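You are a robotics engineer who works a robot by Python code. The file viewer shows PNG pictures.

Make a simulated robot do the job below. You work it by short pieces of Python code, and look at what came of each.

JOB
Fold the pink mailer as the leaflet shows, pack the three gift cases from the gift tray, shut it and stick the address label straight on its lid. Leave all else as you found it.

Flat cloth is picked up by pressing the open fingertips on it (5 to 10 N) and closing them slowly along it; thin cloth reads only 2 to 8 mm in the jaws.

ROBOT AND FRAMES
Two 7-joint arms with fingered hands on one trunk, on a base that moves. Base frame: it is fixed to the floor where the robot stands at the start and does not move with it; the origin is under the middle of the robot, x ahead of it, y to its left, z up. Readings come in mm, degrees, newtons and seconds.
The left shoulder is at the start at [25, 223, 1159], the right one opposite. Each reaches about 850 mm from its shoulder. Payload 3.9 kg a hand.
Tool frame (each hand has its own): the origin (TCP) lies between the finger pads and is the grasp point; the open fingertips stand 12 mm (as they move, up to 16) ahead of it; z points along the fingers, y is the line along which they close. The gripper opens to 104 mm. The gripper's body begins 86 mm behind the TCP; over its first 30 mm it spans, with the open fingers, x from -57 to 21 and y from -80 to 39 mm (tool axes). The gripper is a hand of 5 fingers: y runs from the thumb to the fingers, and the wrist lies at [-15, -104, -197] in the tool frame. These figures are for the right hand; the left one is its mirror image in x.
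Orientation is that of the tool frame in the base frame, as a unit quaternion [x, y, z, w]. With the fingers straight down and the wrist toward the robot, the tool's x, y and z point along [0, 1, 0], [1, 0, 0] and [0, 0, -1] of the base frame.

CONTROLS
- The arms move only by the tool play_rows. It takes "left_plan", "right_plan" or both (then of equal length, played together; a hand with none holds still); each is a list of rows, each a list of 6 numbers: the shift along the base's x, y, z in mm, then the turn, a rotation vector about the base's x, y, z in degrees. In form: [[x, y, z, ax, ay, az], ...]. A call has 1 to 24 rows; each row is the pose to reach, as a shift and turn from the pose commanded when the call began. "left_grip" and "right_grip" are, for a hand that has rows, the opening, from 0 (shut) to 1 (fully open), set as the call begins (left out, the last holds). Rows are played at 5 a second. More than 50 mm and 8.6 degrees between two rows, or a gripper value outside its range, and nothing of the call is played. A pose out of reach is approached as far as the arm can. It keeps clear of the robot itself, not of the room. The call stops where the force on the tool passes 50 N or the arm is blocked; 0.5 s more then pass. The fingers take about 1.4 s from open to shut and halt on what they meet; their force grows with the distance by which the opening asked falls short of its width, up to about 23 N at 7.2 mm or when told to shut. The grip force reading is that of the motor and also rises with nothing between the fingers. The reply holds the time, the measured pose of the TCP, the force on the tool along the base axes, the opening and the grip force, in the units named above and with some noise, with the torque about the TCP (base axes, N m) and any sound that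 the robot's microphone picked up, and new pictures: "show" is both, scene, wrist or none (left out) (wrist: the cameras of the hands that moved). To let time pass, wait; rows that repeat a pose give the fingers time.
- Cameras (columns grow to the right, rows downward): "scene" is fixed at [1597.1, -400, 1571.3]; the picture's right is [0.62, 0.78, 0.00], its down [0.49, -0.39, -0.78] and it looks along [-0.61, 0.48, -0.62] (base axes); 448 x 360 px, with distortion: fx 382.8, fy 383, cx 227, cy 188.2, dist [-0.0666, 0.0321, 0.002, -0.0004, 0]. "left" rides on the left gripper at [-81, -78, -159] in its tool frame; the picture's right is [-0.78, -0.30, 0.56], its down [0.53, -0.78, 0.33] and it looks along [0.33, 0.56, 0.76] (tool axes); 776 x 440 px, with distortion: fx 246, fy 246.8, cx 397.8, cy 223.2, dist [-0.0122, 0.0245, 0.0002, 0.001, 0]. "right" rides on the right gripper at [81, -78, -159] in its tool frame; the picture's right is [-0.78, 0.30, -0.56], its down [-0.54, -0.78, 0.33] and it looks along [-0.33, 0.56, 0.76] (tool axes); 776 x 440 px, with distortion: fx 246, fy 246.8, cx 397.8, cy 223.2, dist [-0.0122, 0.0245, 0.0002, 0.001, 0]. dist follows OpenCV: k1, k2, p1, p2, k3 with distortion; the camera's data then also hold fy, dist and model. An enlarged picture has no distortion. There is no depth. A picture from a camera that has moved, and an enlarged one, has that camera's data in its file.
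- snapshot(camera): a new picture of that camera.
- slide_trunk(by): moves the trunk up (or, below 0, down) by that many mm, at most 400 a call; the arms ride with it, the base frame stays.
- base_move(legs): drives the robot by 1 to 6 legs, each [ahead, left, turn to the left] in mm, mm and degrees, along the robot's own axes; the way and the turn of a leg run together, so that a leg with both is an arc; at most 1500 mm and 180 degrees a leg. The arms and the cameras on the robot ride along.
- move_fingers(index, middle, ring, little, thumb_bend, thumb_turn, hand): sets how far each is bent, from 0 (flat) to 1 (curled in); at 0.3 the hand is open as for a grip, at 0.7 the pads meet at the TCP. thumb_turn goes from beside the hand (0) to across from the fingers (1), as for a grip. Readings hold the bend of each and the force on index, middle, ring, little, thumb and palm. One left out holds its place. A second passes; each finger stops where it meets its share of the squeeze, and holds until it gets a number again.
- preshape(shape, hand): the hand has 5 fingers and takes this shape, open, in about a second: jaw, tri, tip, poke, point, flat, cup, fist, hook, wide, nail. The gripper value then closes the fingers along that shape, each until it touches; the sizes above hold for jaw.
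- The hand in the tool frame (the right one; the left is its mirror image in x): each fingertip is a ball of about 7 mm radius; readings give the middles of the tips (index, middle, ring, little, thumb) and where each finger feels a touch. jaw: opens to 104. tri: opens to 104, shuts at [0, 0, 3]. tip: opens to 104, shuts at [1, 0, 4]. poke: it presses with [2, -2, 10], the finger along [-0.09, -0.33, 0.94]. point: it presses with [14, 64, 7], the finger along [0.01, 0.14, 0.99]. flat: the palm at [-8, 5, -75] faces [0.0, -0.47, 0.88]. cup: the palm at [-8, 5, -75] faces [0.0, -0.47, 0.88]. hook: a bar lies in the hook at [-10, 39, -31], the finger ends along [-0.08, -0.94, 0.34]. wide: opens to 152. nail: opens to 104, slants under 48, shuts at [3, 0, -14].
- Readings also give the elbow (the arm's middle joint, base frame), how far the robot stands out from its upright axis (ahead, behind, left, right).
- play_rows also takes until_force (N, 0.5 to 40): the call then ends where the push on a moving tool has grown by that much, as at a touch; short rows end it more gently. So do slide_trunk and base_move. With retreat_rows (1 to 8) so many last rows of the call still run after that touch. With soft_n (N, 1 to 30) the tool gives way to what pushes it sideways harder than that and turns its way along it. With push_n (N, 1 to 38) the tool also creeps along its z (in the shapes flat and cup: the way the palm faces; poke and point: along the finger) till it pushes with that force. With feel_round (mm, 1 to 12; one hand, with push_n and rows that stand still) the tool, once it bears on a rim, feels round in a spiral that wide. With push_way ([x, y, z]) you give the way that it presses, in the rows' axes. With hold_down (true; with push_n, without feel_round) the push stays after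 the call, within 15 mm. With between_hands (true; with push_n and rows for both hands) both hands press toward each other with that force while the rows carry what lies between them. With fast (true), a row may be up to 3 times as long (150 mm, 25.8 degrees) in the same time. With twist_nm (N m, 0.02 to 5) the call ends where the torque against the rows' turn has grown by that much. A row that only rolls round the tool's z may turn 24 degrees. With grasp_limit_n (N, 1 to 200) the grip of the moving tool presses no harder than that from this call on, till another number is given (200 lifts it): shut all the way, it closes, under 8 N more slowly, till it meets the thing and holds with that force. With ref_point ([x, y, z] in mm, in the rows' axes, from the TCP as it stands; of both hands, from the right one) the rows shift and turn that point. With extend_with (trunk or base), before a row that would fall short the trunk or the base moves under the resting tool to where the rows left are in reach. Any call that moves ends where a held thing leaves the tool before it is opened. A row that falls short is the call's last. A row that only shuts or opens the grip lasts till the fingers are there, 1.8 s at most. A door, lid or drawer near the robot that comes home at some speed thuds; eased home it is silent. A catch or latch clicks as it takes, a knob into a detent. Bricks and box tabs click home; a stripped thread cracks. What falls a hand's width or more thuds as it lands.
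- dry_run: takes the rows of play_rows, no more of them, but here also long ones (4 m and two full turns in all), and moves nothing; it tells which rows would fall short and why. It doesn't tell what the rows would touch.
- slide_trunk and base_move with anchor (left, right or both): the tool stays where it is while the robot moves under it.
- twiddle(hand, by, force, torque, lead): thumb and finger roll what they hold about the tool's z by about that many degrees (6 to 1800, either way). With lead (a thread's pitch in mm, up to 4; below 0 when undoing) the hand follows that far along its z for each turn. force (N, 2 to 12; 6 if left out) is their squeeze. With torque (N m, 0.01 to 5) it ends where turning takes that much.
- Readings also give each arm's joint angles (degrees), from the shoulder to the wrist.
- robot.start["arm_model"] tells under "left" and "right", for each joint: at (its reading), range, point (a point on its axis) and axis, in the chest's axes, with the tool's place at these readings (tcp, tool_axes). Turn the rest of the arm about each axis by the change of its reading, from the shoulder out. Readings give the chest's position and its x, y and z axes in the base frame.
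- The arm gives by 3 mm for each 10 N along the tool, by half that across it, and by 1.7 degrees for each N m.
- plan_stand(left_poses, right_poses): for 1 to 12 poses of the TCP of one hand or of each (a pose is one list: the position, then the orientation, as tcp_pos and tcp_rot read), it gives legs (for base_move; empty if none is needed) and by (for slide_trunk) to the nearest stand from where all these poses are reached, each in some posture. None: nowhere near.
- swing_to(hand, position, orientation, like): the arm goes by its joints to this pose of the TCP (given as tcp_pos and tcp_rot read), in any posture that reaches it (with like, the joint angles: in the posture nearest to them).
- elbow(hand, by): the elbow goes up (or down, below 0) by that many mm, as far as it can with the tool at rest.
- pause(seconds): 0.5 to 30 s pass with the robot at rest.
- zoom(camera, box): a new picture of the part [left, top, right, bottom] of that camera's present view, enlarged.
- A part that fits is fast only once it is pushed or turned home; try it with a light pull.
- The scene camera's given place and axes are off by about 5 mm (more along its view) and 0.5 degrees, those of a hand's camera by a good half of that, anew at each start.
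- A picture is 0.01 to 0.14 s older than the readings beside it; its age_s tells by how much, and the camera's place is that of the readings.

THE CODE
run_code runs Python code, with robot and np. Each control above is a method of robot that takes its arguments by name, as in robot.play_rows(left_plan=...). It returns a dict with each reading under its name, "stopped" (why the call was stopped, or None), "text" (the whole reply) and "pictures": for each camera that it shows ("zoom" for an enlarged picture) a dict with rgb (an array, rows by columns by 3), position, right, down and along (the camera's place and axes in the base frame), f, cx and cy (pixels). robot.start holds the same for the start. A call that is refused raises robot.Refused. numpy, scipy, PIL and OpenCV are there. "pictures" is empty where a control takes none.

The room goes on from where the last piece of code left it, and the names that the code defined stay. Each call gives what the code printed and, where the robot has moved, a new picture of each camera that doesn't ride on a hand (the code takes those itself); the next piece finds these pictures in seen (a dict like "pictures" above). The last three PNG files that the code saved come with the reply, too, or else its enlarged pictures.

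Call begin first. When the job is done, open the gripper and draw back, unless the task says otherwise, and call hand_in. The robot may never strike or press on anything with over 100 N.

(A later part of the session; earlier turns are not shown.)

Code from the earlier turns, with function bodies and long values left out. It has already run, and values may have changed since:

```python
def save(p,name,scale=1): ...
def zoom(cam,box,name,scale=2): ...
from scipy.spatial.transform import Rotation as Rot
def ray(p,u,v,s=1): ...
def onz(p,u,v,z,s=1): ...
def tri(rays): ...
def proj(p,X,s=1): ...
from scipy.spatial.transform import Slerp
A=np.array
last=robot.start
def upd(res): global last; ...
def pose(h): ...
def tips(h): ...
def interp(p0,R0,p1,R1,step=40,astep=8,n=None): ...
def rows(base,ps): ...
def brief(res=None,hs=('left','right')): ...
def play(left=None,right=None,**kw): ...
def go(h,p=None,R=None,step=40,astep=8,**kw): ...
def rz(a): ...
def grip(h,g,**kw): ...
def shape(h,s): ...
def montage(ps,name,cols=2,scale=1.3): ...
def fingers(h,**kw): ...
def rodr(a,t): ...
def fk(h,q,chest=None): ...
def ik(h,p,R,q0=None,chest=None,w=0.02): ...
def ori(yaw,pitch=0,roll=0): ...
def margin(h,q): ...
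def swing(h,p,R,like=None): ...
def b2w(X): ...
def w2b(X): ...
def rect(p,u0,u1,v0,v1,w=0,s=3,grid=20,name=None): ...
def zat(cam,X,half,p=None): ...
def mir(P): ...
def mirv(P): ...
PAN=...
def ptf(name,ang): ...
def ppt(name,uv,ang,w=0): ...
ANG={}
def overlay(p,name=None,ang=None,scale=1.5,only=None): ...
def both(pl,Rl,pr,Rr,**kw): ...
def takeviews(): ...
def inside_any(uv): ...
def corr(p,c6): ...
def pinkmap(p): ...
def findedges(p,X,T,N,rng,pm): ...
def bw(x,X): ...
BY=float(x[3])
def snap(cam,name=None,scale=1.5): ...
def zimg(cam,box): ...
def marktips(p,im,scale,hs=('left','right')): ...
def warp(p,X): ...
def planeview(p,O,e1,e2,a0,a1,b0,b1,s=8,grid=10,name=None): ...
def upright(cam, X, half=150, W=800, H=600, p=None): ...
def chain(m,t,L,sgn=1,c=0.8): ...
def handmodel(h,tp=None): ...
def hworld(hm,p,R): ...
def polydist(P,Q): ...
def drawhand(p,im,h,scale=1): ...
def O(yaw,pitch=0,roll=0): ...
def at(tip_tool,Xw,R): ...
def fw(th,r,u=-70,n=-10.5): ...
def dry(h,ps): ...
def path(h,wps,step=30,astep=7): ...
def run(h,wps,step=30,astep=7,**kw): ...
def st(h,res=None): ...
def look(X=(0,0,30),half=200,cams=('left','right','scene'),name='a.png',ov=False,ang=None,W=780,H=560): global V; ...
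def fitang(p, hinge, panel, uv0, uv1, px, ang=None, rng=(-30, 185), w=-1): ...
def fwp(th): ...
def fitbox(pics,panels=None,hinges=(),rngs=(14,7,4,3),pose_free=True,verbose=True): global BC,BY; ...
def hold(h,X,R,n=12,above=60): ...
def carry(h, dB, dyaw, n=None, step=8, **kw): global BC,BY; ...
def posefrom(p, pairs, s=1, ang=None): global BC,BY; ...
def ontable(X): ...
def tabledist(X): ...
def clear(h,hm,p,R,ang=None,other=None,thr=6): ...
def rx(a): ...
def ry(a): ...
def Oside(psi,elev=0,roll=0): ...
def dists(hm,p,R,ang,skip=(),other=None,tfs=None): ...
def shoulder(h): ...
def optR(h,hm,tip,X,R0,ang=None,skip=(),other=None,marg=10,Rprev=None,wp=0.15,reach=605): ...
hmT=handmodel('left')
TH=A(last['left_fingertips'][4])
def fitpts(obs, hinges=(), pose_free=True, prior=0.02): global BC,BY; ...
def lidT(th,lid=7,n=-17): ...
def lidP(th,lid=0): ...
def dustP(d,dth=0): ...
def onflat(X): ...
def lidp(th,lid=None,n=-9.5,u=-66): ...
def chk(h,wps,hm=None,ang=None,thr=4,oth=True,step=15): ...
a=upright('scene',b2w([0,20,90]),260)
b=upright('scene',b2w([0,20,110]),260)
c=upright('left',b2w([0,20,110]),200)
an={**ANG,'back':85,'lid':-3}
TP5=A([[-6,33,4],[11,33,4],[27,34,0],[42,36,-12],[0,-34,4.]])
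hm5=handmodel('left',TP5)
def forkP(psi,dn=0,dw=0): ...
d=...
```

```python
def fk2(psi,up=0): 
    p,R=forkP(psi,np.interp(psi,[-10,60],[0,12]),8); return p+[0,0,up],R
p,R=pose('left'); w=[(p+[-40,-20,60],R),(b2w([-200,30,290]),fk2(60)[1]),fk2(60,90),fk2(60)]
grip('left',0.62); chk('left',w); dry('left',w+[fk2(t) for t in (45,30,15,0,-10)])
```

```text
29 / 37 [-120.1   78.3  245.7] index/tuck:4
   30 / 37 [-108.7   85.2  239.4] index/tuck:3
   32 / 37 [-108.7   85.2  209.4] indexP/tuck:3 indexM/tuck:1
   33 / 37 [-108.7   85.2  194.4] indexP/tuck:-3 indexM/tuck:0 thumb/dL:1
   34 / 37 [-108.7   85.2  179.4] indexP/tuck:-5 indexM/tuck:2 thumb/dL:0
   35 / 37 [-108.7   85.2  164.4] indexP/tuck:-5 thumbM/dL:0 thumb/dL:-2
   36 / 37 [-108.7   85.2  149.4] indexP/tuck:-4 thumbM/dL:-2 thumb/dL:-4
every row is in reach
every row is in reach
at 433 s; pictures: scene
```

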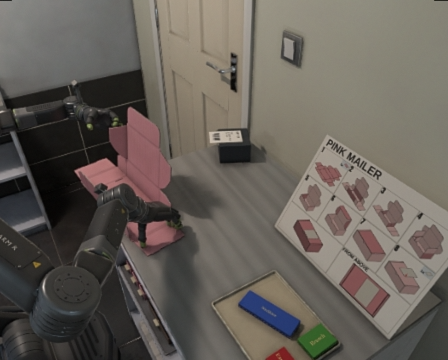

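```python
def fk2(psi,up=0): 
    p,R=forkP(psi,np.interp(psi,[-10,60],[0,9]),8); return p+[np.interp(psi,[-10,60],[0,-9]),0,up],R
grip('left',0.9); w=[(p+[-40,-20,60],R),(b2w([-200,30,290]),fk2(60)[1]),fk2(60,90),fk2(60)]; chk('left',w)
st('left',run('left',w[:3])); st('left',run('left',w[3:],step=10))
st('left',run('left',[fk2(50)],step=5,astep=2,left_grip=0.55))
for t in (35,20,5,-8): st('left',run('left',[fk2(t)],step=5,astep=3))
look((-90,70,140),170,ov=True,ang={**ANG,'dL':-15},cams=('scene','left'))
```

```text
33 / 37 [-117.7   82.6  194.8] indexP/tuck:2 indexM/tuck:3
   34 / 37 [-117.7   82.6  179.8] indexP/tuck:0 indexM/tuck:2 thumb/dL:2
   35 / 37 [-117.7   82.6  164.8] indexP/tuck:1 thumb/dL:0
   36 / 37 [-117.7   82.6  149.8] indexP/tuck:3 thumbM/dL:3 thumb/dL:-2
every row is in reach
l tcp [-117.9   83.3  238.2] F [0.1, -0.6, -0.2] ff [0.1, 0.0, 0.0, 0.0, 0.1, 0.0]  
l tcp [-117.6   82.2  149.2] F [-0.5, -0.1, 0.8] ff [0.1, 0.0, 0.1, 0.0, 0.0, 0.0]  
l tcp [-121.5   85.5  152.2] F [-2.8, -0.5, 1.4] ff [1.7, 0.1, 0.0, 0.0, 1.6, 0.0]  
l tcp [-122.    90.   147.4] F [-1.1, -0.9, 0.1] ff [0.9, 0.1, 0.0, 0.0, 1.2, 0.0]  
l tcp [-121.4   94.6  147.3] F [-0.3, 0.3, -0.3] ff [0.6, 0.1, 0.0, 0.0, 0.9, 0.0]  
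l tcp [-122.   102.4  148.6] F [0.4, -0.1, -0.9] ff [0.6, 0.0, 0.0, 0.0, 0.9, 0.0]  
l tcp [-118.4  108.7  144.1] F [-1.5, -0.1, 0.5] ff [0.5, 0.1, 0.0, 0.0, 1.5, 0.1]
at 448 s; pictures: scene, a.png
```

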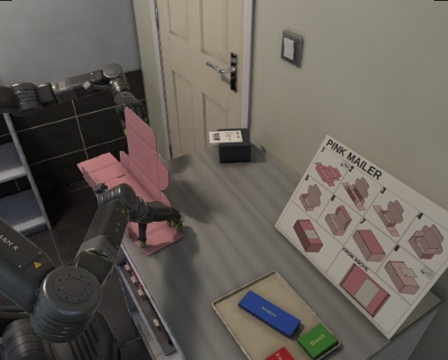

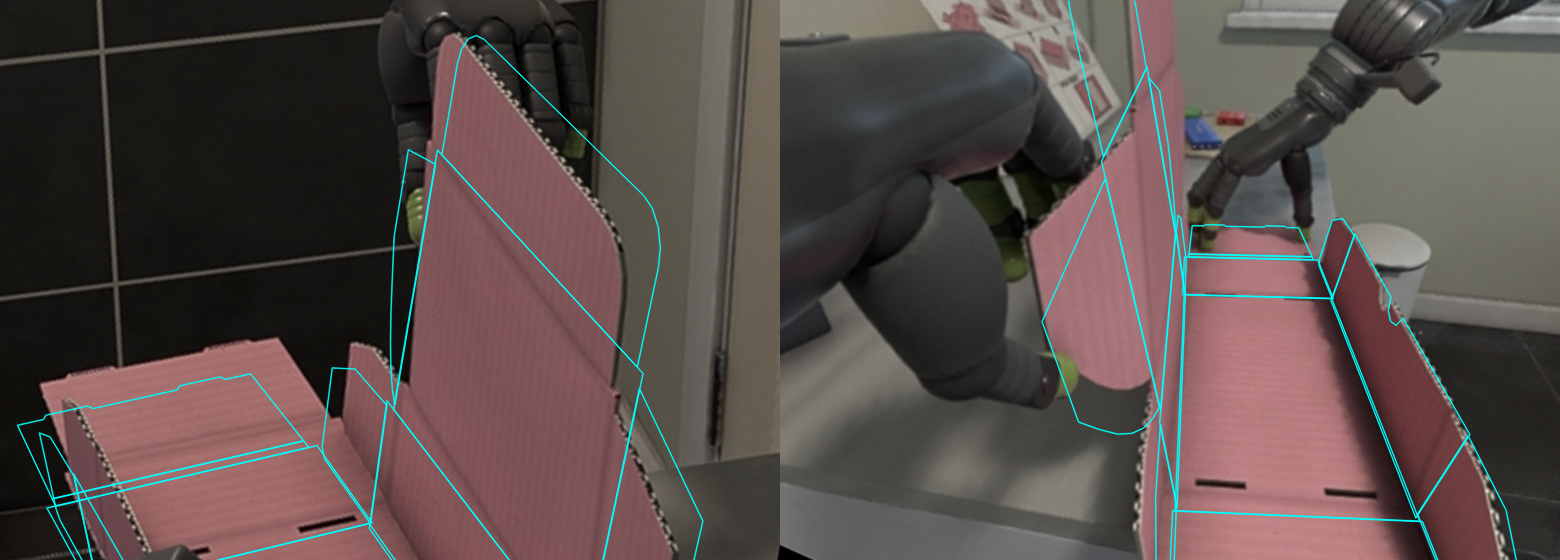

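```python
st('left',run('left',[fk2(10),fk2(28)],step=5,astep=3)); st('left',run('left',[fk2(40)],step=5,astep=3,left_grip=0.9))
p,R=pose('left'); st('left',run('left',[(p+[-25,0,30],R),(p+[-50,0,110],R)],step=12))
st('left',run('left',[(b2w([-260,-40,200]),O(20,10))]))
look((-30,40,90),230,ov=True,ang={**ANG,'dL':0},cams=('scene','left'))
```

```text
l tcp [-120.6   98.5  147. ] F [0.2, -0.9, -0.8] ff [0.0, 0.0, 0.0, 0.0, 0.3, 0.0] stopped in row 9 (left hand): the held thing left the tool; the commanded pose is now the measured one 
l tcp [-122.9   89.9  148.5] F [-0.3, 0.6, 0.2] ff [0.0, 0.0, 0.0, 0.0, 0.0, 0.1]  
l tcp [-174.    90.7  259.3] F [0.3, -0.4, -0.4] ff [0.1, 0.0, 0.1, 0.0, 0.0, 0.0]  
l tcp [-259.9  -40.7  199.1] F [-1.1, 0.1, -0.2] ff [0.0, 0.1, 0.1, 0.0, 0.0, 0.0]
at 458 s; pictures: scene, a.png
```

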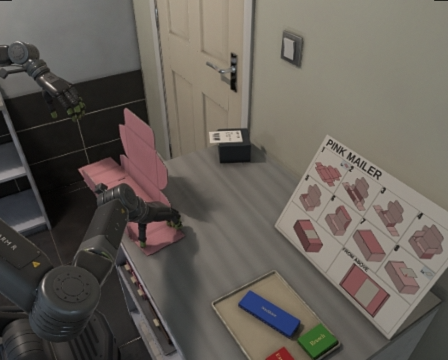

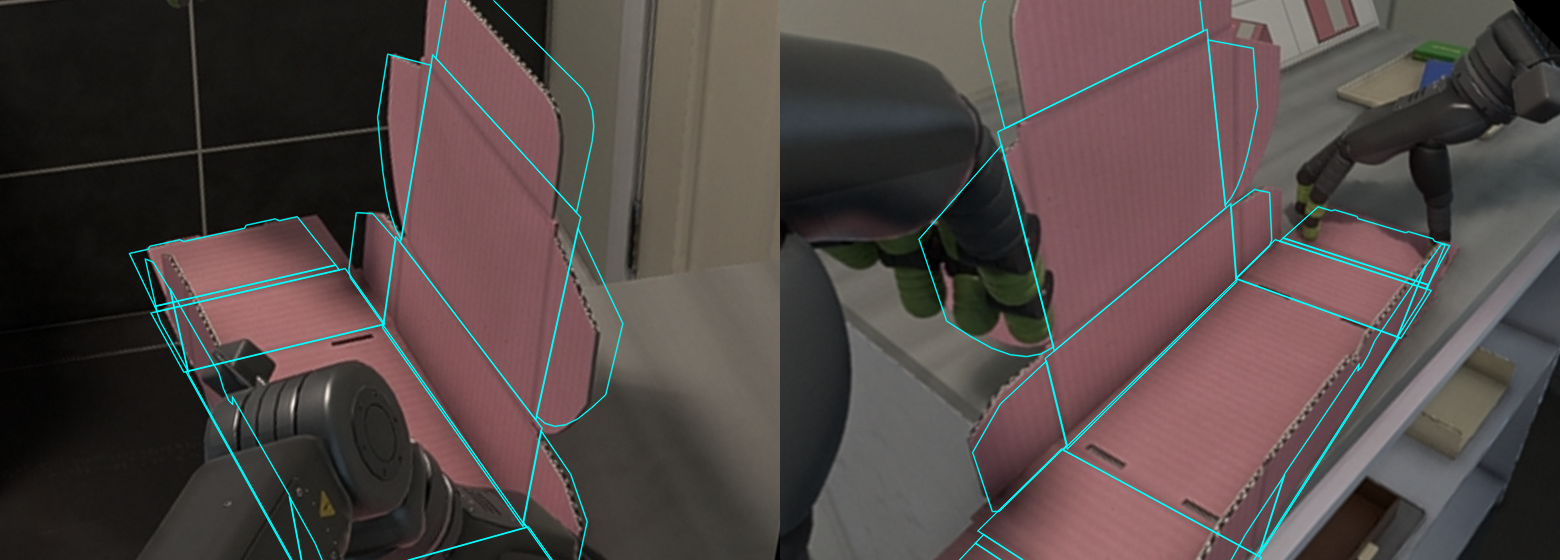

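```python
go('right',pose('right')[0]+[0,0,25],step=8); run('right',[(b2w([250,-20,150]),O(120)),(b2w([290,-60,190]),O(160,10))]); upd(robot.pause(seconds=0.5))
ANG.update(dL=0,lid=3)
def refit(hinges=(),cams=('left','right','scene'),panels=None,rngs=(14,7,4,3),ov=True,X=(0,20,80),half=260,name='a.png',pose_free=True):
    pics=[snap(c) for c in cams if c!='scene']
    if 'scene' in cams: pics.append(zat('scene',b2w(X),115))
    fitbox(pics,panels,hinges,rngs,pose_free)
    if ov: look(X,half,cams,name,ov=True)
refit(('back','lid','front','dL'))
```

```text
fit [115, 99, 98] res 0.45 [681.1 -86.2 793.6] 0.02 {'back': 85.5, 'lid': 0.9, 'front': 75.0, 'dL': -2.6}
at 463 s; pictures: scene, a.png
```

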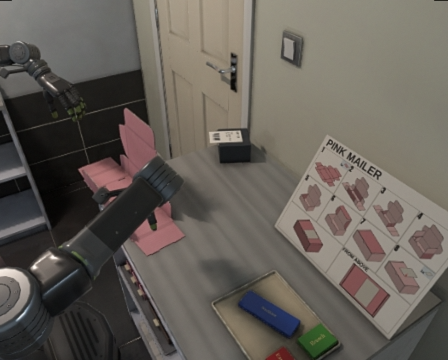

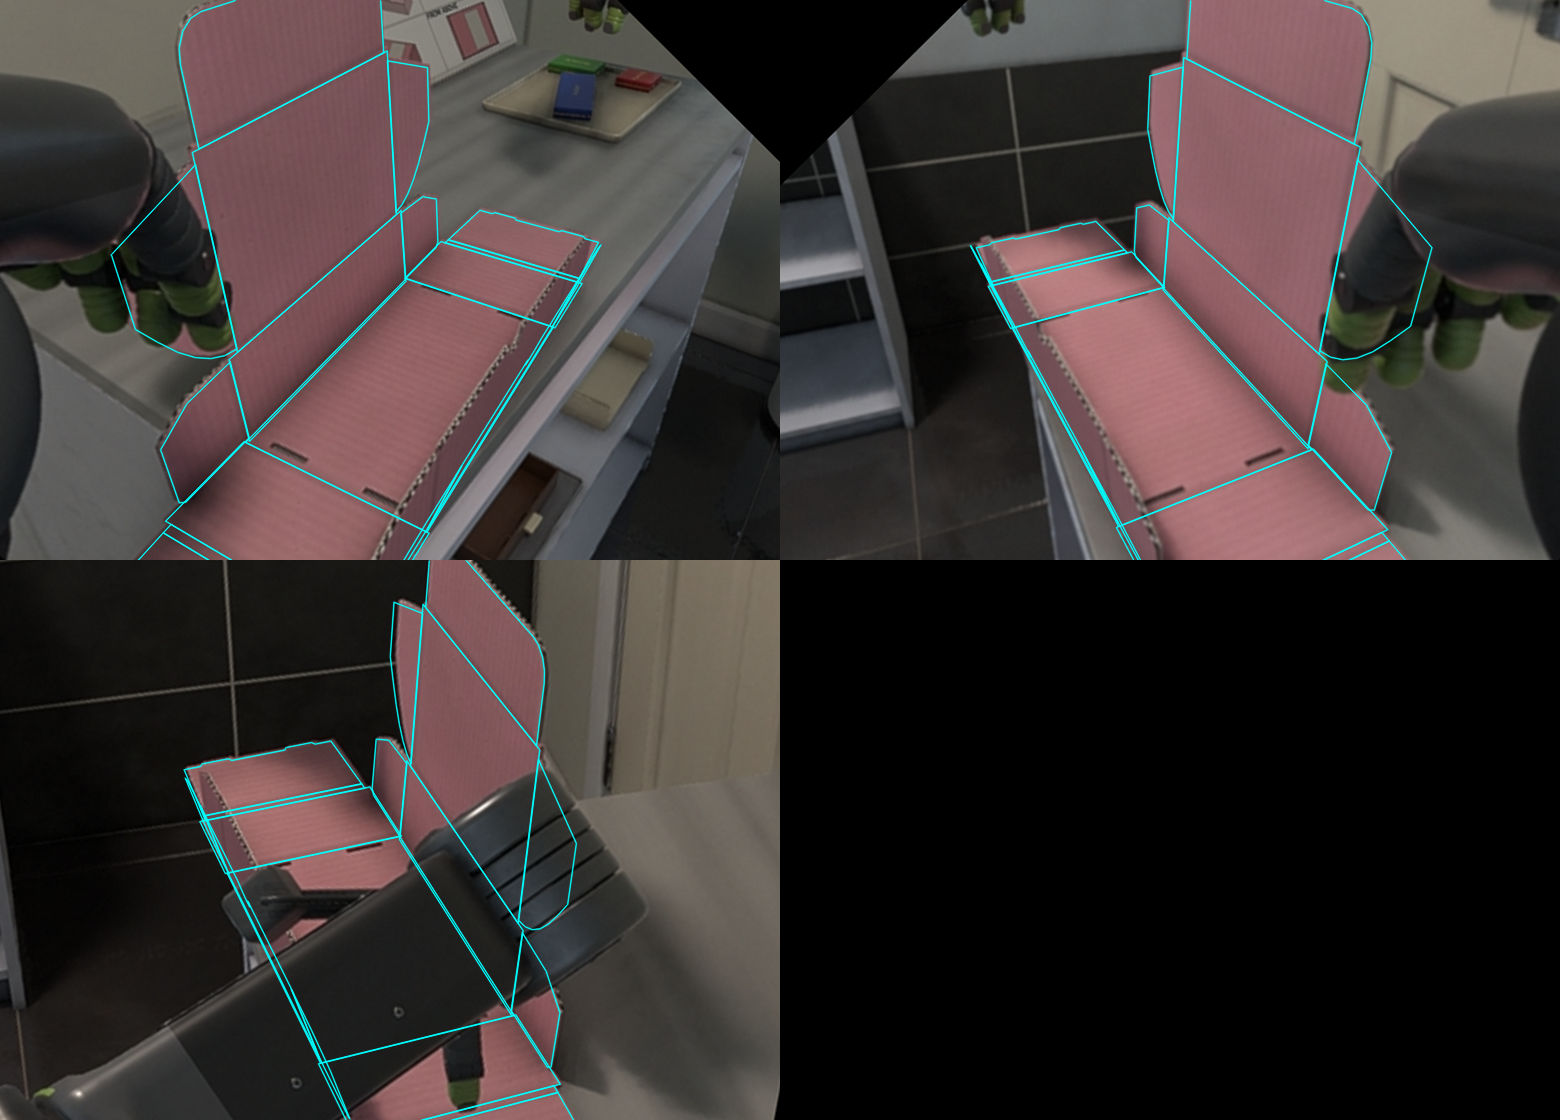

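```python
print(fitang(V['left'],'front','front',(105,-134.7),(-105,-134.7),(447,431),rng=(60,120)),fitang(V['right'],'front','front',(105,-134.7),(-105,-134.7),(1095-780,426),rng=(60,120)))
ANG['front']=88
TJ5=A([[6,45,4],[-11,45,4],[-28,46,0],[-43,46,-15],[0,-46,4.]]); hmH=handmodel('right',TJ5); HP=(b2w([47,-12,10]),O(175)); oth=(hmH,*HP)
print(clear('right',hmH,*HP))
def earX(k,e,r=47,hh=36,n=-10.5):
    s=-1 if k[2]=='L' else 1; f=-1 if k[1]=='F' else 1
    return b2w(ppt(k,(s*(104.5+r),f*(66.6+hh)),{**ANG,k:e},n))
for k,ys,pt in (('eFL',([0,60,140],[75,50,20]),25),('eBL',([0,45,90,140],[5,10,45,75]),35)):
    Rp=None
    for e in (0,20,45,70,90,115,140):
        R0=O(np.interp(e,*ys),pt); an={k:e,'eFL':90} if k=='eBL' else {k:e}
        (p,R),x=optR('left',hmT,TH,earX(k,e),R0,an,[('thumb',k)],oth,Rprev=Rp); Rp=R
        print(k,e,x,clear('left',hmT,p,R,an,oth))
```

```text
[(np.float64(0.6), np.float64(89.5))] [(np.float64(0.2), np.float64(86.0))]
index/base:-1 middle/base:-1 ring/base:3 thumb/base:-2 index/table:1 middle/table:1 ring/table:5 thumb/table:0
eFL 0 [ 6.6 -0.2  0.4] thumbM/eFL:6 thumb/eFL:0
eFL 20 [ 6.  -1.5  4.3] thumbM/eFL:6 thumb/eFL:0
eFL 45 [ 5.3 -3.7  7. ] thumbM/eFL:6 thumb/eFL:1
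eFL 70 [ 3.6 -6.2  7.9] thumbM/eFL:6 thumb/eFL:1
eFL 90 [ 1.3 -7.9  6.8] thumbM/eFL:6 thumb/eFL:1
eFL 115 [-2.7 -9.4  6.7] thumbM/eFL:6 thumb/eFL:1
eFL 140 [-8.1 -8.9  6. ] thumbM/eFL:5 thumb/eFL:0
eBL 0 [-22.4  -0.2  -1.5] thumbM/eBL:5 thumb/eBL:0
eBL 20 [-34.3  -3.6   8.1] thumb/eBL:0
eBL 45 [-48.9  -8.1  18.4] thumb/eBL:0
eBL 70 [-54.2 -21.1  17.9] thumb/eBL:1
eBL 90 [-52.  -32.3  19.3] thumb/eBL:0
eBL 115 [-41.5 -45.5  27.2] thumb/eBL:1
eBL 140 [-23.4 -52.6  38.7] thumb/eBL:0
at 463 s; pictures: none, as the robot has not moved
```

```python
grip('right',0.75); shape('left','point'); 
w=[(b2w([120,-30,130]),O(175)),(HP[0]+[0,0,80],HP[1])]; chk('right',w); run('right',w)
hold('right',*HP,n=14); oth=(handmodel('right'),*pose('right'))
print(last['left_fingertips']); hmP=handmodel('left'); PI=A(last['left_fingertips'][0])
def earplan(h,k,hm,tip,part,ys,pt,es=(0,20,45,70,90,115,140),n=-9,r=50,hh=36,roll=0):
    Rp=None; out=[]
    for e in es:
        R0=O(np.interp(e,*ys),pt,roll); an={k:e}
        (p,R),x=optR(h,hm,tip,earX(k,e,r,hh,n),R0,an,[(part,k)],oth,Rprev=Rp); Rp=R; out.append(R)
        print(k,e,x,clear(h,hm,p,R,an,oth))
    sl=Slerp(es,Rot.concatenate(out))
    def f(e,dn=0,up=0):
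        R=sl(float(np.clip(e,es[0],es[-1]))); return at(tip,earX(k,e,r,hh,n-dn),R)+[0,0,up],R
    return f
fE=earplan('left','eBL',hmP,PI,'index',([0,45,90,140],[0,5,25,48]),12,r=52)
pre=fE(0,14); w=[(pre[0]+[-60,0,90],pre[1]),(pre[0]+[-40,0,0],pre[1]),pre]; chk('left',w); dry('left',w+[fE(e) for e in range(0,141,20)])
```

```text
every row is in reach
r tcp [ 47.1 -12.3  10.5] F [1.0, -1.7, 14.4] ff [0.0, 11.2, 0.1, 0.0, 3.0, 0.1]  
[[-14.8, 63.5, -0.1], [10.1, -6.8, -57.0], [25.7, -9.9, -62.5], [36.9, -10.3, -66.9], [-16.6, 31.2, -26.4]]
eBL 0 [-14.1  -0.2  -2.4] indexM/eBL:4 index/eBL:0
eBL 20 [-11.9  -2.1  -2.9] indexM/eBL:4 index/eBL:0
eBL 45 [-8.8 -4.2 -3. ] indexM/eBL:4 index/eBL:0
eBL 70 [-5.1 -5.8 -6.9] indexM/eBL:4 index/eBL:0
eBL 90 [-2.1 -6.  -7.8] indexM/eBL:4 index/eBL:0
eBL 115 [ 0.5 -5.3 -9.4] indexM/eBL:4 index/eBL:0
eBL 140 [  2.8  -4.2 -10.1] indexM/eBL:4 index/eBL:0
every row is in reach
every row is in reach
at 474 s; pictures: scene
```

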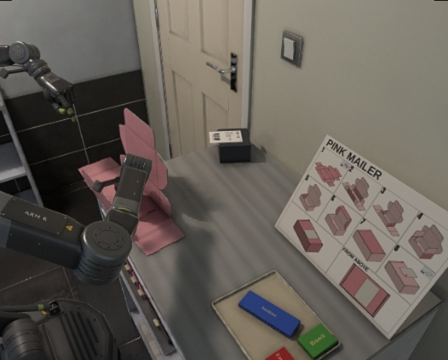

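```python
st('left',run('left',w[:2])); st('left',run('left',w[2:],step=10))
for e0,e1 in ((0,30),(30,60),(60,90),(90,120),(120,142)): st('left',run('left',[fE(e) for e in np.linspace(e0,e1,4)],step=6,astep=4))
a=upright('left',b2w([-100,30,30]),110); a2=upright('right',b2w([-100,30,30]),110)
st('left',run('left',[fE(e) for e in range(130,59,-10)],step=7,astep=5))
b=upright('left',b2w([-100,30,30]),110); b2=upright('right',b2w([-100,30,30]),110)
montage([{'rgb':overlay(x,ang={**ANG,'eBL':e},scale=1)} for x,e in ((a,138),(a2,138),(b,90),(b2,90))],'a.png',2,1)
```

```text
l tcp [-257.   105.4   17.9] F [-0.3, -0.6, -0.2] ff [0.0, 0.1, 0.0, 0.0, 0.1, 0.0]  
l tcp [-217.7  104.9   15.7] F [-0.3, -0.8, 0.1] ff [0.1, 0.0, 0.0, 0.1, 0.1, 0.1]  
l tcp [-214.5   61.5   18.4] F [-0.5, 1.5, 0.0] ff [1.2, 0.0, 0.1, 0.0, 0.0, 0.1]  
l tcp [-198.5   35.4   18.4] F [-1.3, 0.4, 0.7] ff [1.0, 0.0, 0.0, 0.1, 0.1, 0.0]  
l tcp [-176.    12.6   18.7] F [-1.4, 0.1, -0.4] ff [0.9, 0.0, 0.0, 0.0, 0.1, 0.0]  
l tcp [-146.1    2.    21.5] F [-1.1, -0.5, -0.6] ff [1.0, 0.0, 0.1, 0.1, 0.0, 0.1]  
l tcp [-123.5    5.    19.9] F [-2.2, -1.7, 1.6] ff [3.7, 0.1, 0.0, 0.0, 0.0, 0.1]  
l tcp [-198.6   34.7   16. ] F [0.4, 0.6, -0.3] ff [0.1, 0.1, 0.0, 0.1, 0.0, 0.1]
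at 493 s; pictures: scene, a.png
```

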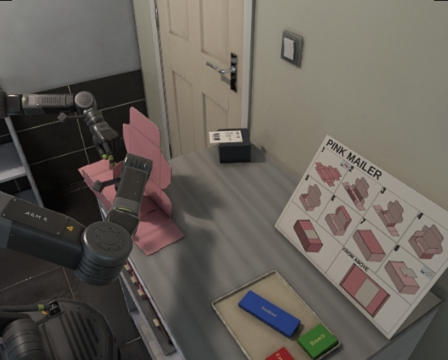

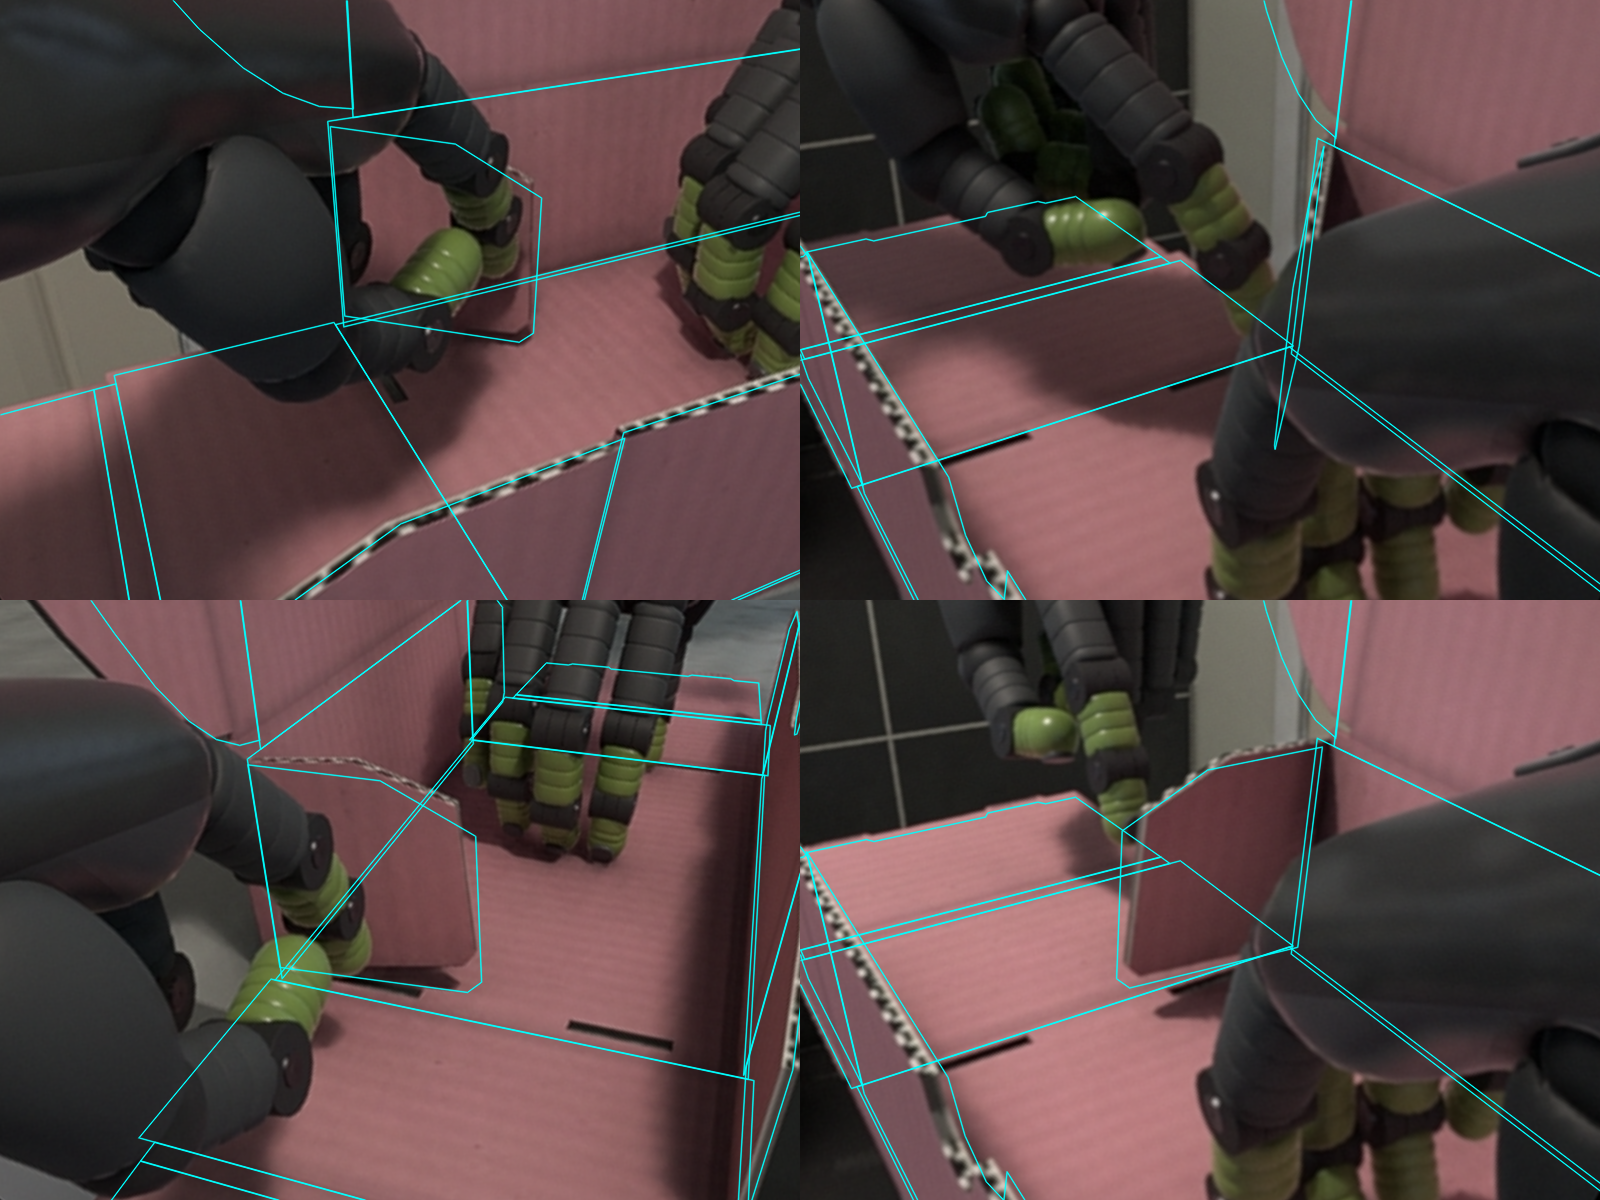

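```python
ANG.update(eBL=98,back=83.5)
p,R=pose('left'); run('left',[(p+[-40,-10,20],R),(b2w([-240,-80,110]),O(40,20))])
def thumbstick(h):
    shape(h,'jaw'); upd(robot.pause(seconds=1.5)); fingers(h,index=1,middle=1,ring=1,little=1); upd(robot.pause(seconds=2.5)); print(last[h+'_fingertips'])
thumbstick('left'); hmT=handmodel('left'); TH=A(last['left_fingertips'][4])
fE=earplan('left','eFL',hmT,TH,'thumb',([0,60,140],[75,50,20]),25,n=-10,r=48)
pre=fE(0,14); w=[(pre[0]+[-20,-20,70],pre[1]),pre]; chk('left',w); dry('left',w+[fE(e) for e in range(0,141,20)])
```

```text
[[-4.3, -17.9, -27.5], [9.0, -15.4, -48.6], [22.8, -22.4, -46.8], [33.6, -20.7, -40.2], [0.2, -59.3, 2.1]]
eFL 0 [ 7.  -1.2  0.8] thumbM/eFL:6 thumb/eFL:0
eFL 20 [ 6.5 -2.2  4.5] thumbM/eFL:6 thumb/eFL:0
eFL 45 [ 5.7 -4.3  7.1] thumbM/eFL:6 thumb/eFL:0
eFL 70 [ 3.9 -6.9  7.8] thumbM/eFL:6 thumb/eFL:0
eFL 90 [ 1.4 -8.8  6.6] thumbM/eFL:6 thumb/eFL:0
eFL 115 [ -3.  -10.3   6.4] thumbM/eFL:6 thumb/eFL:0
eFL 140 [-8.7 -9.7  5.7] thumbM/eFL:5 thumb/eFL:0
left hand would fall short: row 1, 2, 3 (row 1: joint 4 at its end (1 is at the shoulder); short by 12.0 mm and 5.0 degrees; another posture of the arm reaches the last pose; with extend_with the robot looks for a place from which the rows are in reach)
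left hand would fall short: row 1, 2 (row 1: joint 4 at its end (1 is at the shoulder); short by 56.0 mm and 25.0 degrees; another posture of the arm reaches the last pose; with extend_with the robot looks for a place from which the rows are in reach)
at 502 s; pictures: scene
```

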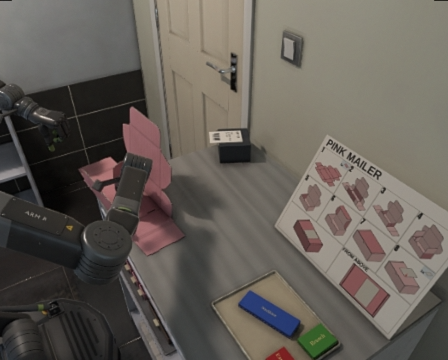

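```python
def unhold(h,up=100):
    go(h,pose(h)[0]+[0,0,20],step=7); return go(h,pose(h)[0]+[0,0,up-20],step=20)
unhold('right',90)
res=upd(robot.slide_trunk(by=60)); res=upd(robot.base_move(legs=[[-55,0,0]])); print(res['stopped'],last['robot x, y, heading'],last['chest position'])
refit(('back','lid'),panels=[k for k in PAN if k not in('front','eFL','eFR','eBL')],ov=False)
HP=(b2w([47,-12,10]),O(175)); w=[(HP[0]+[0,0,100],HP[1])]; chk('right',w); run('right',w); hold('right',*HP,n=14); oth=(handmodel('right'),*pose('right'))
fE=earplan('left','eFL',hmT,TH,'thumb',([0,60,140],[62,45,20]),22,n=-10,r=48)
pre=fE(0,14); w=[(pre[0]+[-20,-20,70],pre[1]),pre]; chk('left',w); dry('left',w+[fE(e) for e in range(0,141,20)])
```

```text
None [651.8, -570.4, 86.5] [647.6, -595.8, 1230.1]
fit [107, 18, 87] res 0.2 [681.3 -85.6 793.6] -0.14 {'back': 81.0, 'lid': 1.1}
every row is in reach
r tcp [ 46.1 -11.6  10.1] F [3.8, -1.1, 14.8] ff [0.0, 11.1, 0.0, 0.0, 2.2, 0.0]  
eFL 0 [ 9.5 -6.2  3.8] thumbM/eFL:6 thumb/eFL:0
eFL 20 [ 8.2 -5.1  4.8] thumbM/eFL:6 thumb/eFL:0
eFL 45 [ 6.9 -6.2  5.7] thumbM/eFL:6 thumb/eFL:0
eFL 70 [ 4.7 -8.4  5.9] thumbM/eFL:6 thumb/eFL:0
eFL 90 [  1.8 -10.1   5.2] thumbM/eFL:6 thumb/eFL:0
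eFL 115 [ -2.9 -11.3   5.2] thumbM/eFL:5 thumb/eFL:0
eFL 140 [ -8.2 -11.3   5. ] thumbM/eFL:5 thumb/eFL:0
every row is in reach
every row is in reach
at 514 s; pictures: scene, 541_zoom.png
```

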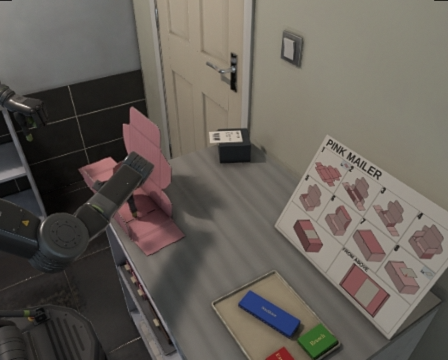

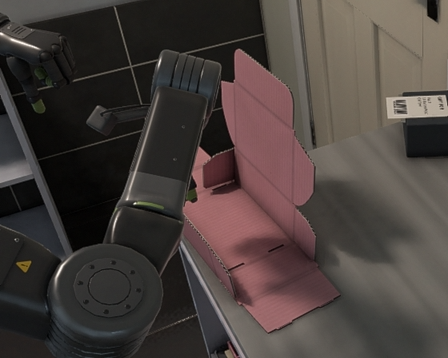

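```python
def foldear(h,k,fE,w,emax=132):
    st(h,run(h,w[:-1])); st(h,run(h,w[-1:],step=10))
    for e0,e1 in ((0,45),(45,90),(90,emax)): st(h,run(h,[fE(e) for e in np.linspace(e0,e1,5)],step=6,astep=4))
    X=w2b(earX(k,90,30)); a=upright(h,b2w(X),110)
    st(h,run(h,[fE(e) for e in range(int(emax)-10,54,-10)],step=7,astep=5))
    b=upright('left',b2w(X),110); b2=upright('right',b2w(X),110); c=upright('scene',b2w(X),110)
    global V; V={'left':b,'right':b2,'scene':c}
    montage([{'rgb':overlay(x,ang={**ANG,k:e},scale=1)} for x,e in ((a,emax),(b,90),(b2,90),(c,90))],'a.png',2,1)
foldear('left','eFL',fE,w,133)
```

```text
l tcp [-151.6  -66.7  138.6] F [-0.3, -0.6, -0.6] ff [0.1, 0.1, 0.0, 0.0, 0.0, 0.0]  
l tcp [-133.5  -46.7   68.4] F [-0.5, -1.0, -0.9] ff [0.1, 0.1, 0.0, 0.0, 0.0, 0.0]  
l tcp [-118.2    2.3   70.2] F [-0.1, -2.3, -0.4] ff [0.0, 0.1, 0.0, 0.0, 1.6, 0.0]  
l tcp [-76.9  13.   67.9] F [-0.7, 0.5, 0.6] ff [0.1, 0.0, 0.0, 0.0, 1.0, 0.1]  
l tcp [-35.6   2.4  66.8] F [-1.1, 0.5, 1.0] ff [0.0, 0.0, 0.0, 0.1, 1.1, 0.1]  
l tcp [-100.9    8.2   70.3] F [-0.9, -0.1, -0.6] ff [0.0, 0.0, 0.0, 0.0, 0.0, 0.0]
at 529 s; pictures: scene, a.png
```

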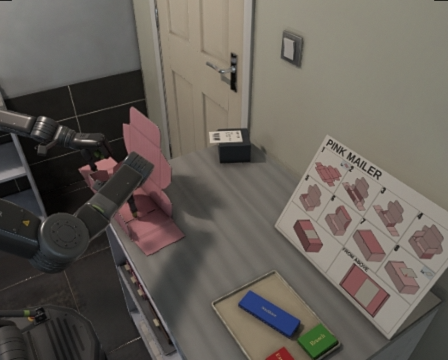

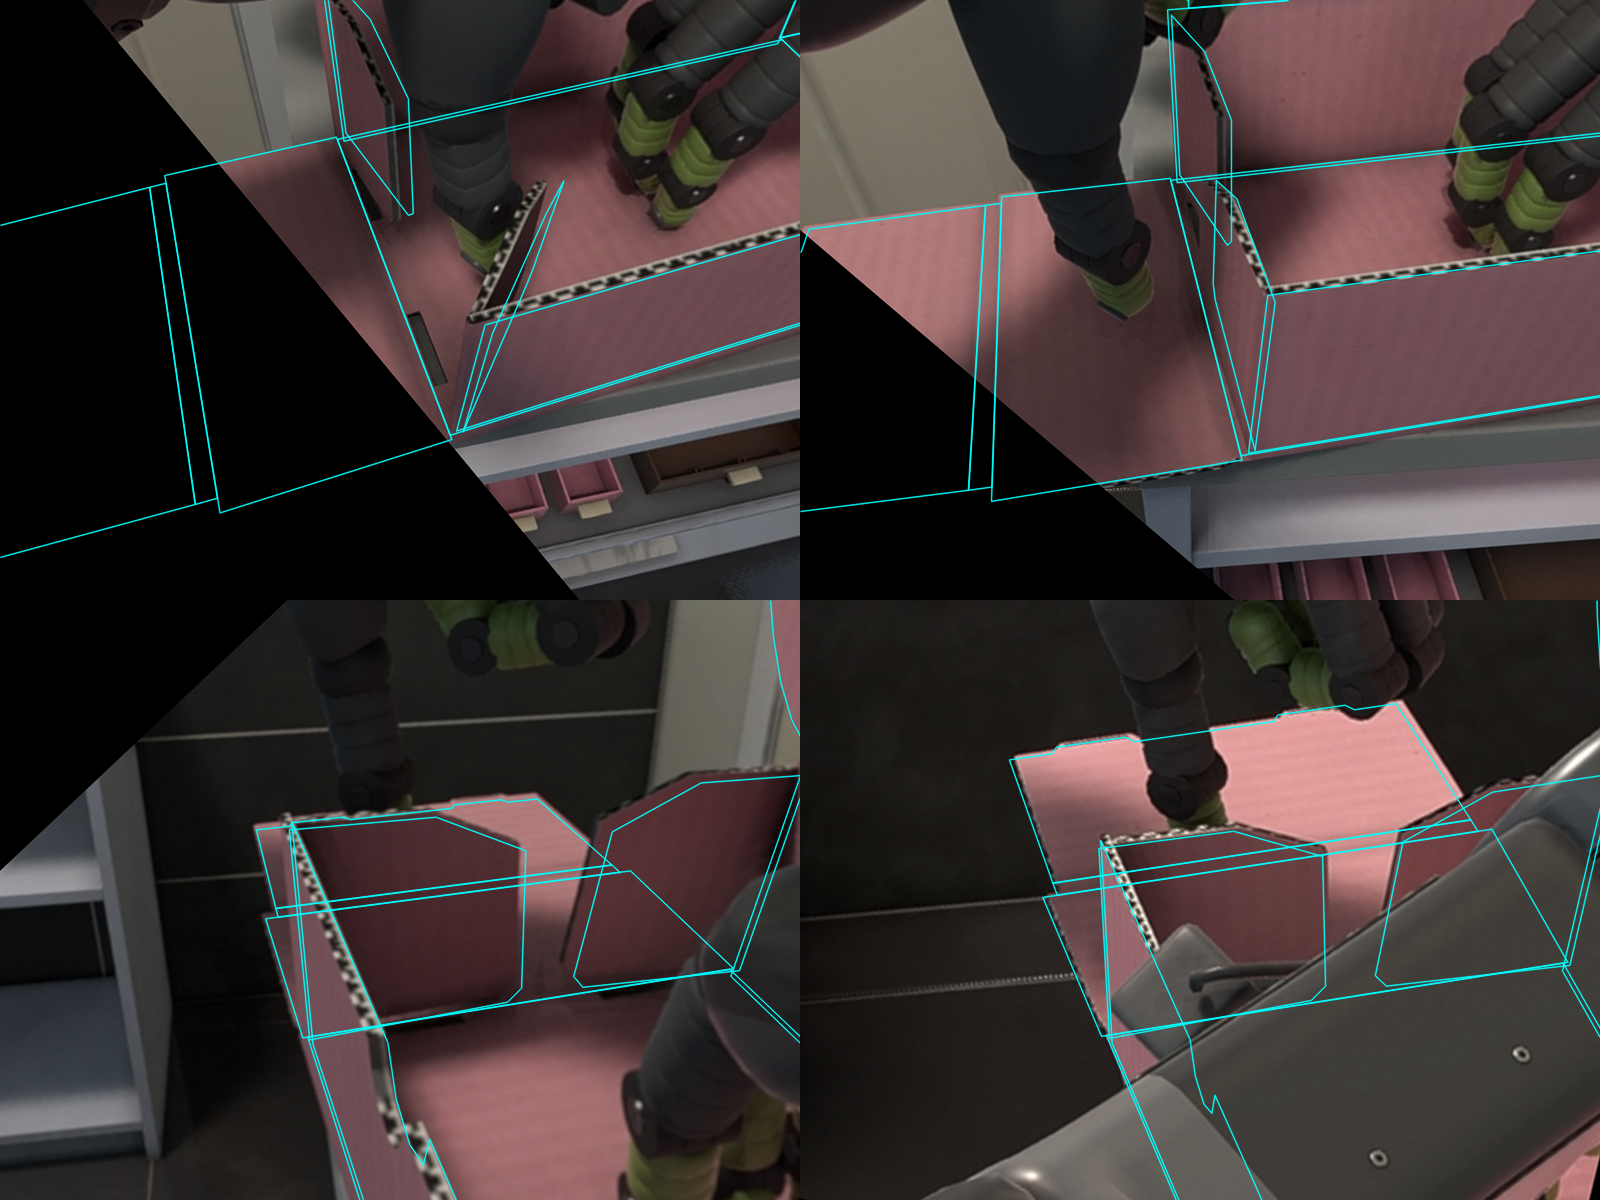

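```python
ANG.update(eFL=90,eBL=96)
p,R=pose('left'); run('left',[(p+[-30,0,70],R),(b2w([-230,-40,160]),O(10,5))]); shape('left','jaw'); upd(robot.pause(seconds=1)); grip('left',0.72)
unhold('right',110); run('right',[(b2w([260,-30,170]),O(170,5))]); shape('right','point'); upd(robot.pause(seconds=1.5))
refit(('back','lid'),panels=[k for k in PAN if k not in('front','eFL','eFR','eBL')],ov=False)
HP=(b2w([-32,-12,10]),O(5)); w=[(HP[0]+[0,0,130],HP[1]),(HP[0]+[0,0,60],HP[1])]; chk('left',w+[HP]); run('left',w); hold('left',*HP,n=14); oth=(handmodel('left'),*pose('left'))
print(last['right_fingertips']); hmP=handmodel('right'); PI=A(last['right_fingertips'][0])
fE=earplan('right','eBR',hmP,PI,'index',([0,45,90,140],[180,175,155,132]),12,r=52)
pre=fE(0,14); w=[(pre[0]+[60,0,90],pre[1]),(pre[0]+[40,0,0],pre[1]),pre]; chk('right',w); dry('right',w+[fE(e) for e in range(0,141,20)])
```

```text
fit [99, 91, 77] res 0.37 [680.2 -85.8 793.6] -0.17 {'back': 81.0, 'lid': 1.1}
   22 / 23 [-32. -12.  10.] index/base:-2 middle/base:-1 ring/base:3 thumb/base:-1 index/table:0 middle/table:1 thumb/table:1
every row is in reach
l tcp [-31.7 -10.9  10.6] F [-1.8, -2.1, 13.7] ff [0.5, 7.6, 0.0, 0.0, 5.2, 0.1]  
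[[15.1, 63.4, 0.6], [-10.0, -6.3, -57.5], [-24.8, -10.3, -62.7], [-38.0, -9.7, -66.8], [18.1, 31.1, -27.0]]
eBR 0 [-18.9 -14.2 -30.5] indexM/eBR:3 index/eBR:0
eBR 20 [-17.6  -6.5 -23.1] indexM/eBR:3 index/eBR:0
eBR 45 [-13.1   0.9 -12.8] indexM/eBR:4 index/eBR:0
eBR 70 [-7.7  4.6 -0.9] indexM/eBR:4 index/eBR:0
eBR 90 [-3.6  4.5  3.9] indexM/eBR:5 index/eBR:0
eBR 115 [-1.3  2.8  7.7] indexM/eBR:5 index/eBR:0
eBR 140 [-0.5  1.5  9.6] indexM/eBR:5 index/eBR:0
every row is in reach
every row is in reach
at 551 s; pictures: scene, 578_zoom.png
```

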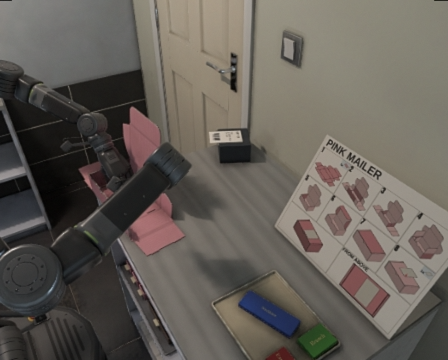

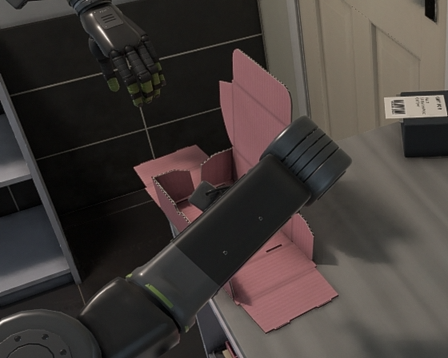

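```python
foldear('right','eBR',fE,w,134)
```

```text
r tcp [257.   75.6  36.3] F [0.2, -1.0, 0.9] ff [0.0, 0.0, 0.0, 0.0, 0.1, 0.1]  
r tcp [218.   72.7  33.6] F [0.3, -0.5, -0.1] ff [0.0, 0.1, 0.0, 0.1, 0.0, 0.0]  
r tcp [212.   32.9  26.7] F [1.1, 1.4, -0.2] ff [1.2, 0.0, 0.0, 0.0, 0.0, 0.0]  
r tcp [175.   10.7  26.1] F [1.0, -0.1, -1.4] ff [0.8, 0.0, 0.0, 0.0, 0.0, 0.0]  
r tcp [132.1   6.2  27.8] F [1.1, -0.6, 0.6] ff [1.2, 0.0, 0.1, 0.0, 0.1, 0.0]  
r tcp [196.5  23.2  25.2] F [0.4, -0.1, -0.6] ff [0.1, 0.1, 0.1, 0.0, 0.0, 0.1]
at 567 s; pictures: scene, a.png
```

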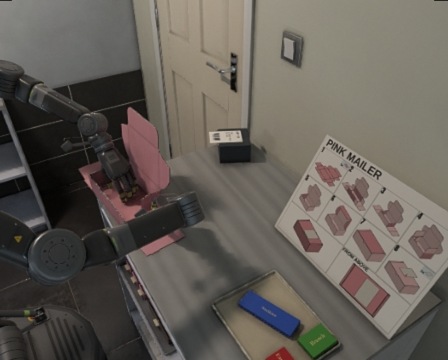

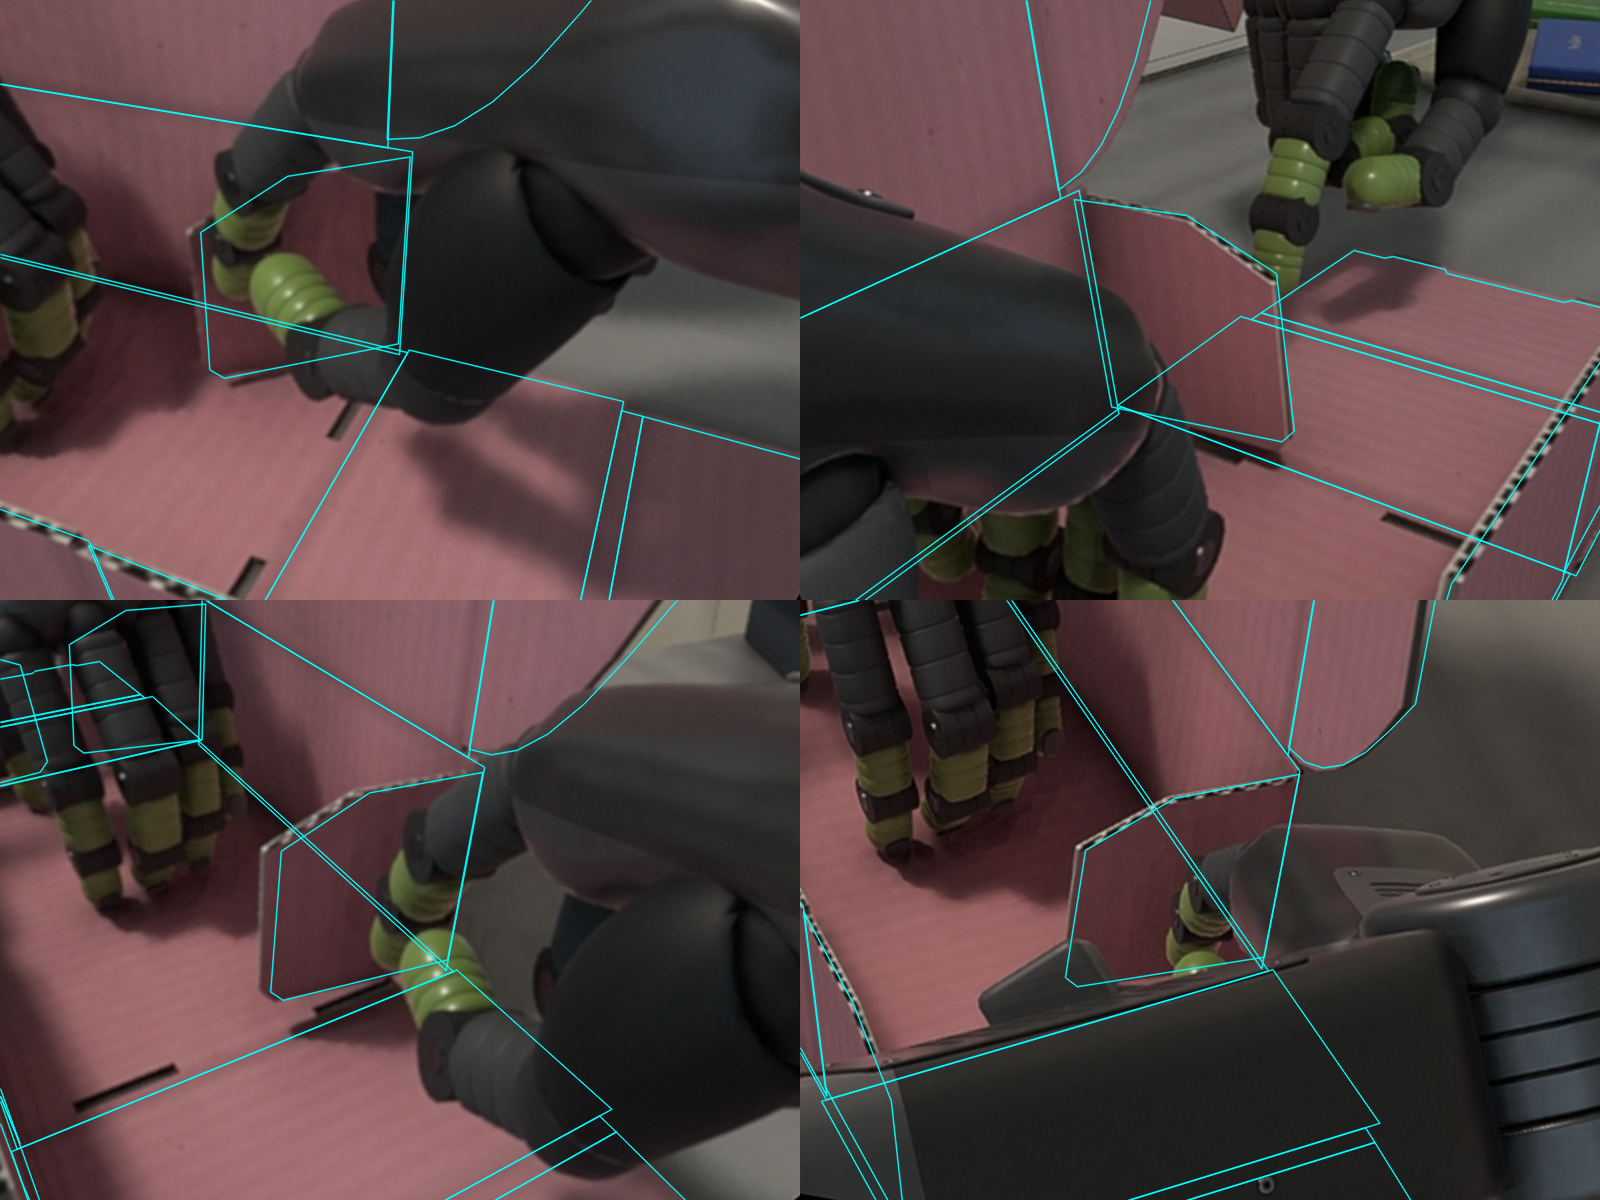

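```python
ANG.update(eBR=92)
p,R=pose('right'); run('right',[(p+[40,-10,20],R),(b2w([240,-80,110]),O(140,20))])
thumbstick('right'); hmTR=handmodel('right'); THR=A(last['right_fingertips'][4])
fE=earplan('right','eFR',hmTR,THR,'thumb',([0,60,140],[118,135,160]),22,n=-10,r=48)
pre=fE(0,14); w=[(pre[0]+[20,-20,70],pre[1]),pre]; chk('right',w); dry('right',w+[fE(e) for e in range(0,141,20)])
foldear('right','eFR',fE,w,134)
```

```text
[[4.1, -16.8, -23.0], [-10.1, -13.0, -52.0], [-23.2, -19.9, -50.8], [-32.4, -15.1, -25.5], [-0.5, -60.4, 1.8]]
eFR 0 [ 9.3  6.3 -6. ] thumbM/eFR:5 thumb/eFR:0
eFR 20 [ 8.7  5.4 -5.9] thumbM/eFR:6 thumb/eFR:0
eFR 45 [ 7.3  6.6 -6.2] thumbM/eFR:6 thumb/eFR:0
eFR 70 [ 5.1  9.  -6.2] thumbM/eFR:6 thumb/eFR:0
eFR 90 [ 1.9 10.7 -5.3] thumbM/eFR:6 thumb/eFR:0
eFR 115 [ 0.6 11.8 -0.8] thumbM/eFR:5 thumb/eFR:0
eFR 140 [-3.  22.4 -7.1] thumbM/eFR:6 thumb/eFR:0
every row is in reach
every row is in reach
r tcp [151.7 -66.  139.4] F [0.1, 0.8, -0.4] ff [0.0, 0.0, 0.0, 0.0, 0.0, 0.0]  
r tcp [135.2 -44.7  66.8] F [-0.5, 0.1, -0.7] ff [0.1, 0.0, 0.0, 0.0, 0.0, 0.0]  
r tcp [117.2   2.   71.7] F [-0.1, -1.5, -0.4] ff [0.1, 0.0, 0.0, 0.1, 1.3, 0.1]  
r tcp [74.5 14.8 70.2] F [0.6, 1.0, -0.5] ff [0.1, 0.0, 0.0, 0.0, 1.0, 0.0]  
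r tcp [40.3 -1.8 72.7] F [1.4, 0.5, 0.1] ff [0.0, 0.1, 0.0, 0.1, 1.3, 0.1]  
r tcp [101.3   9.8  71. ] F [-0.7, -0.1, -1.3] ff [0.0, 0.0, 0.1, 0.1, 0.0, 0.0]
at 591 s; pictures: scene, a.png
```

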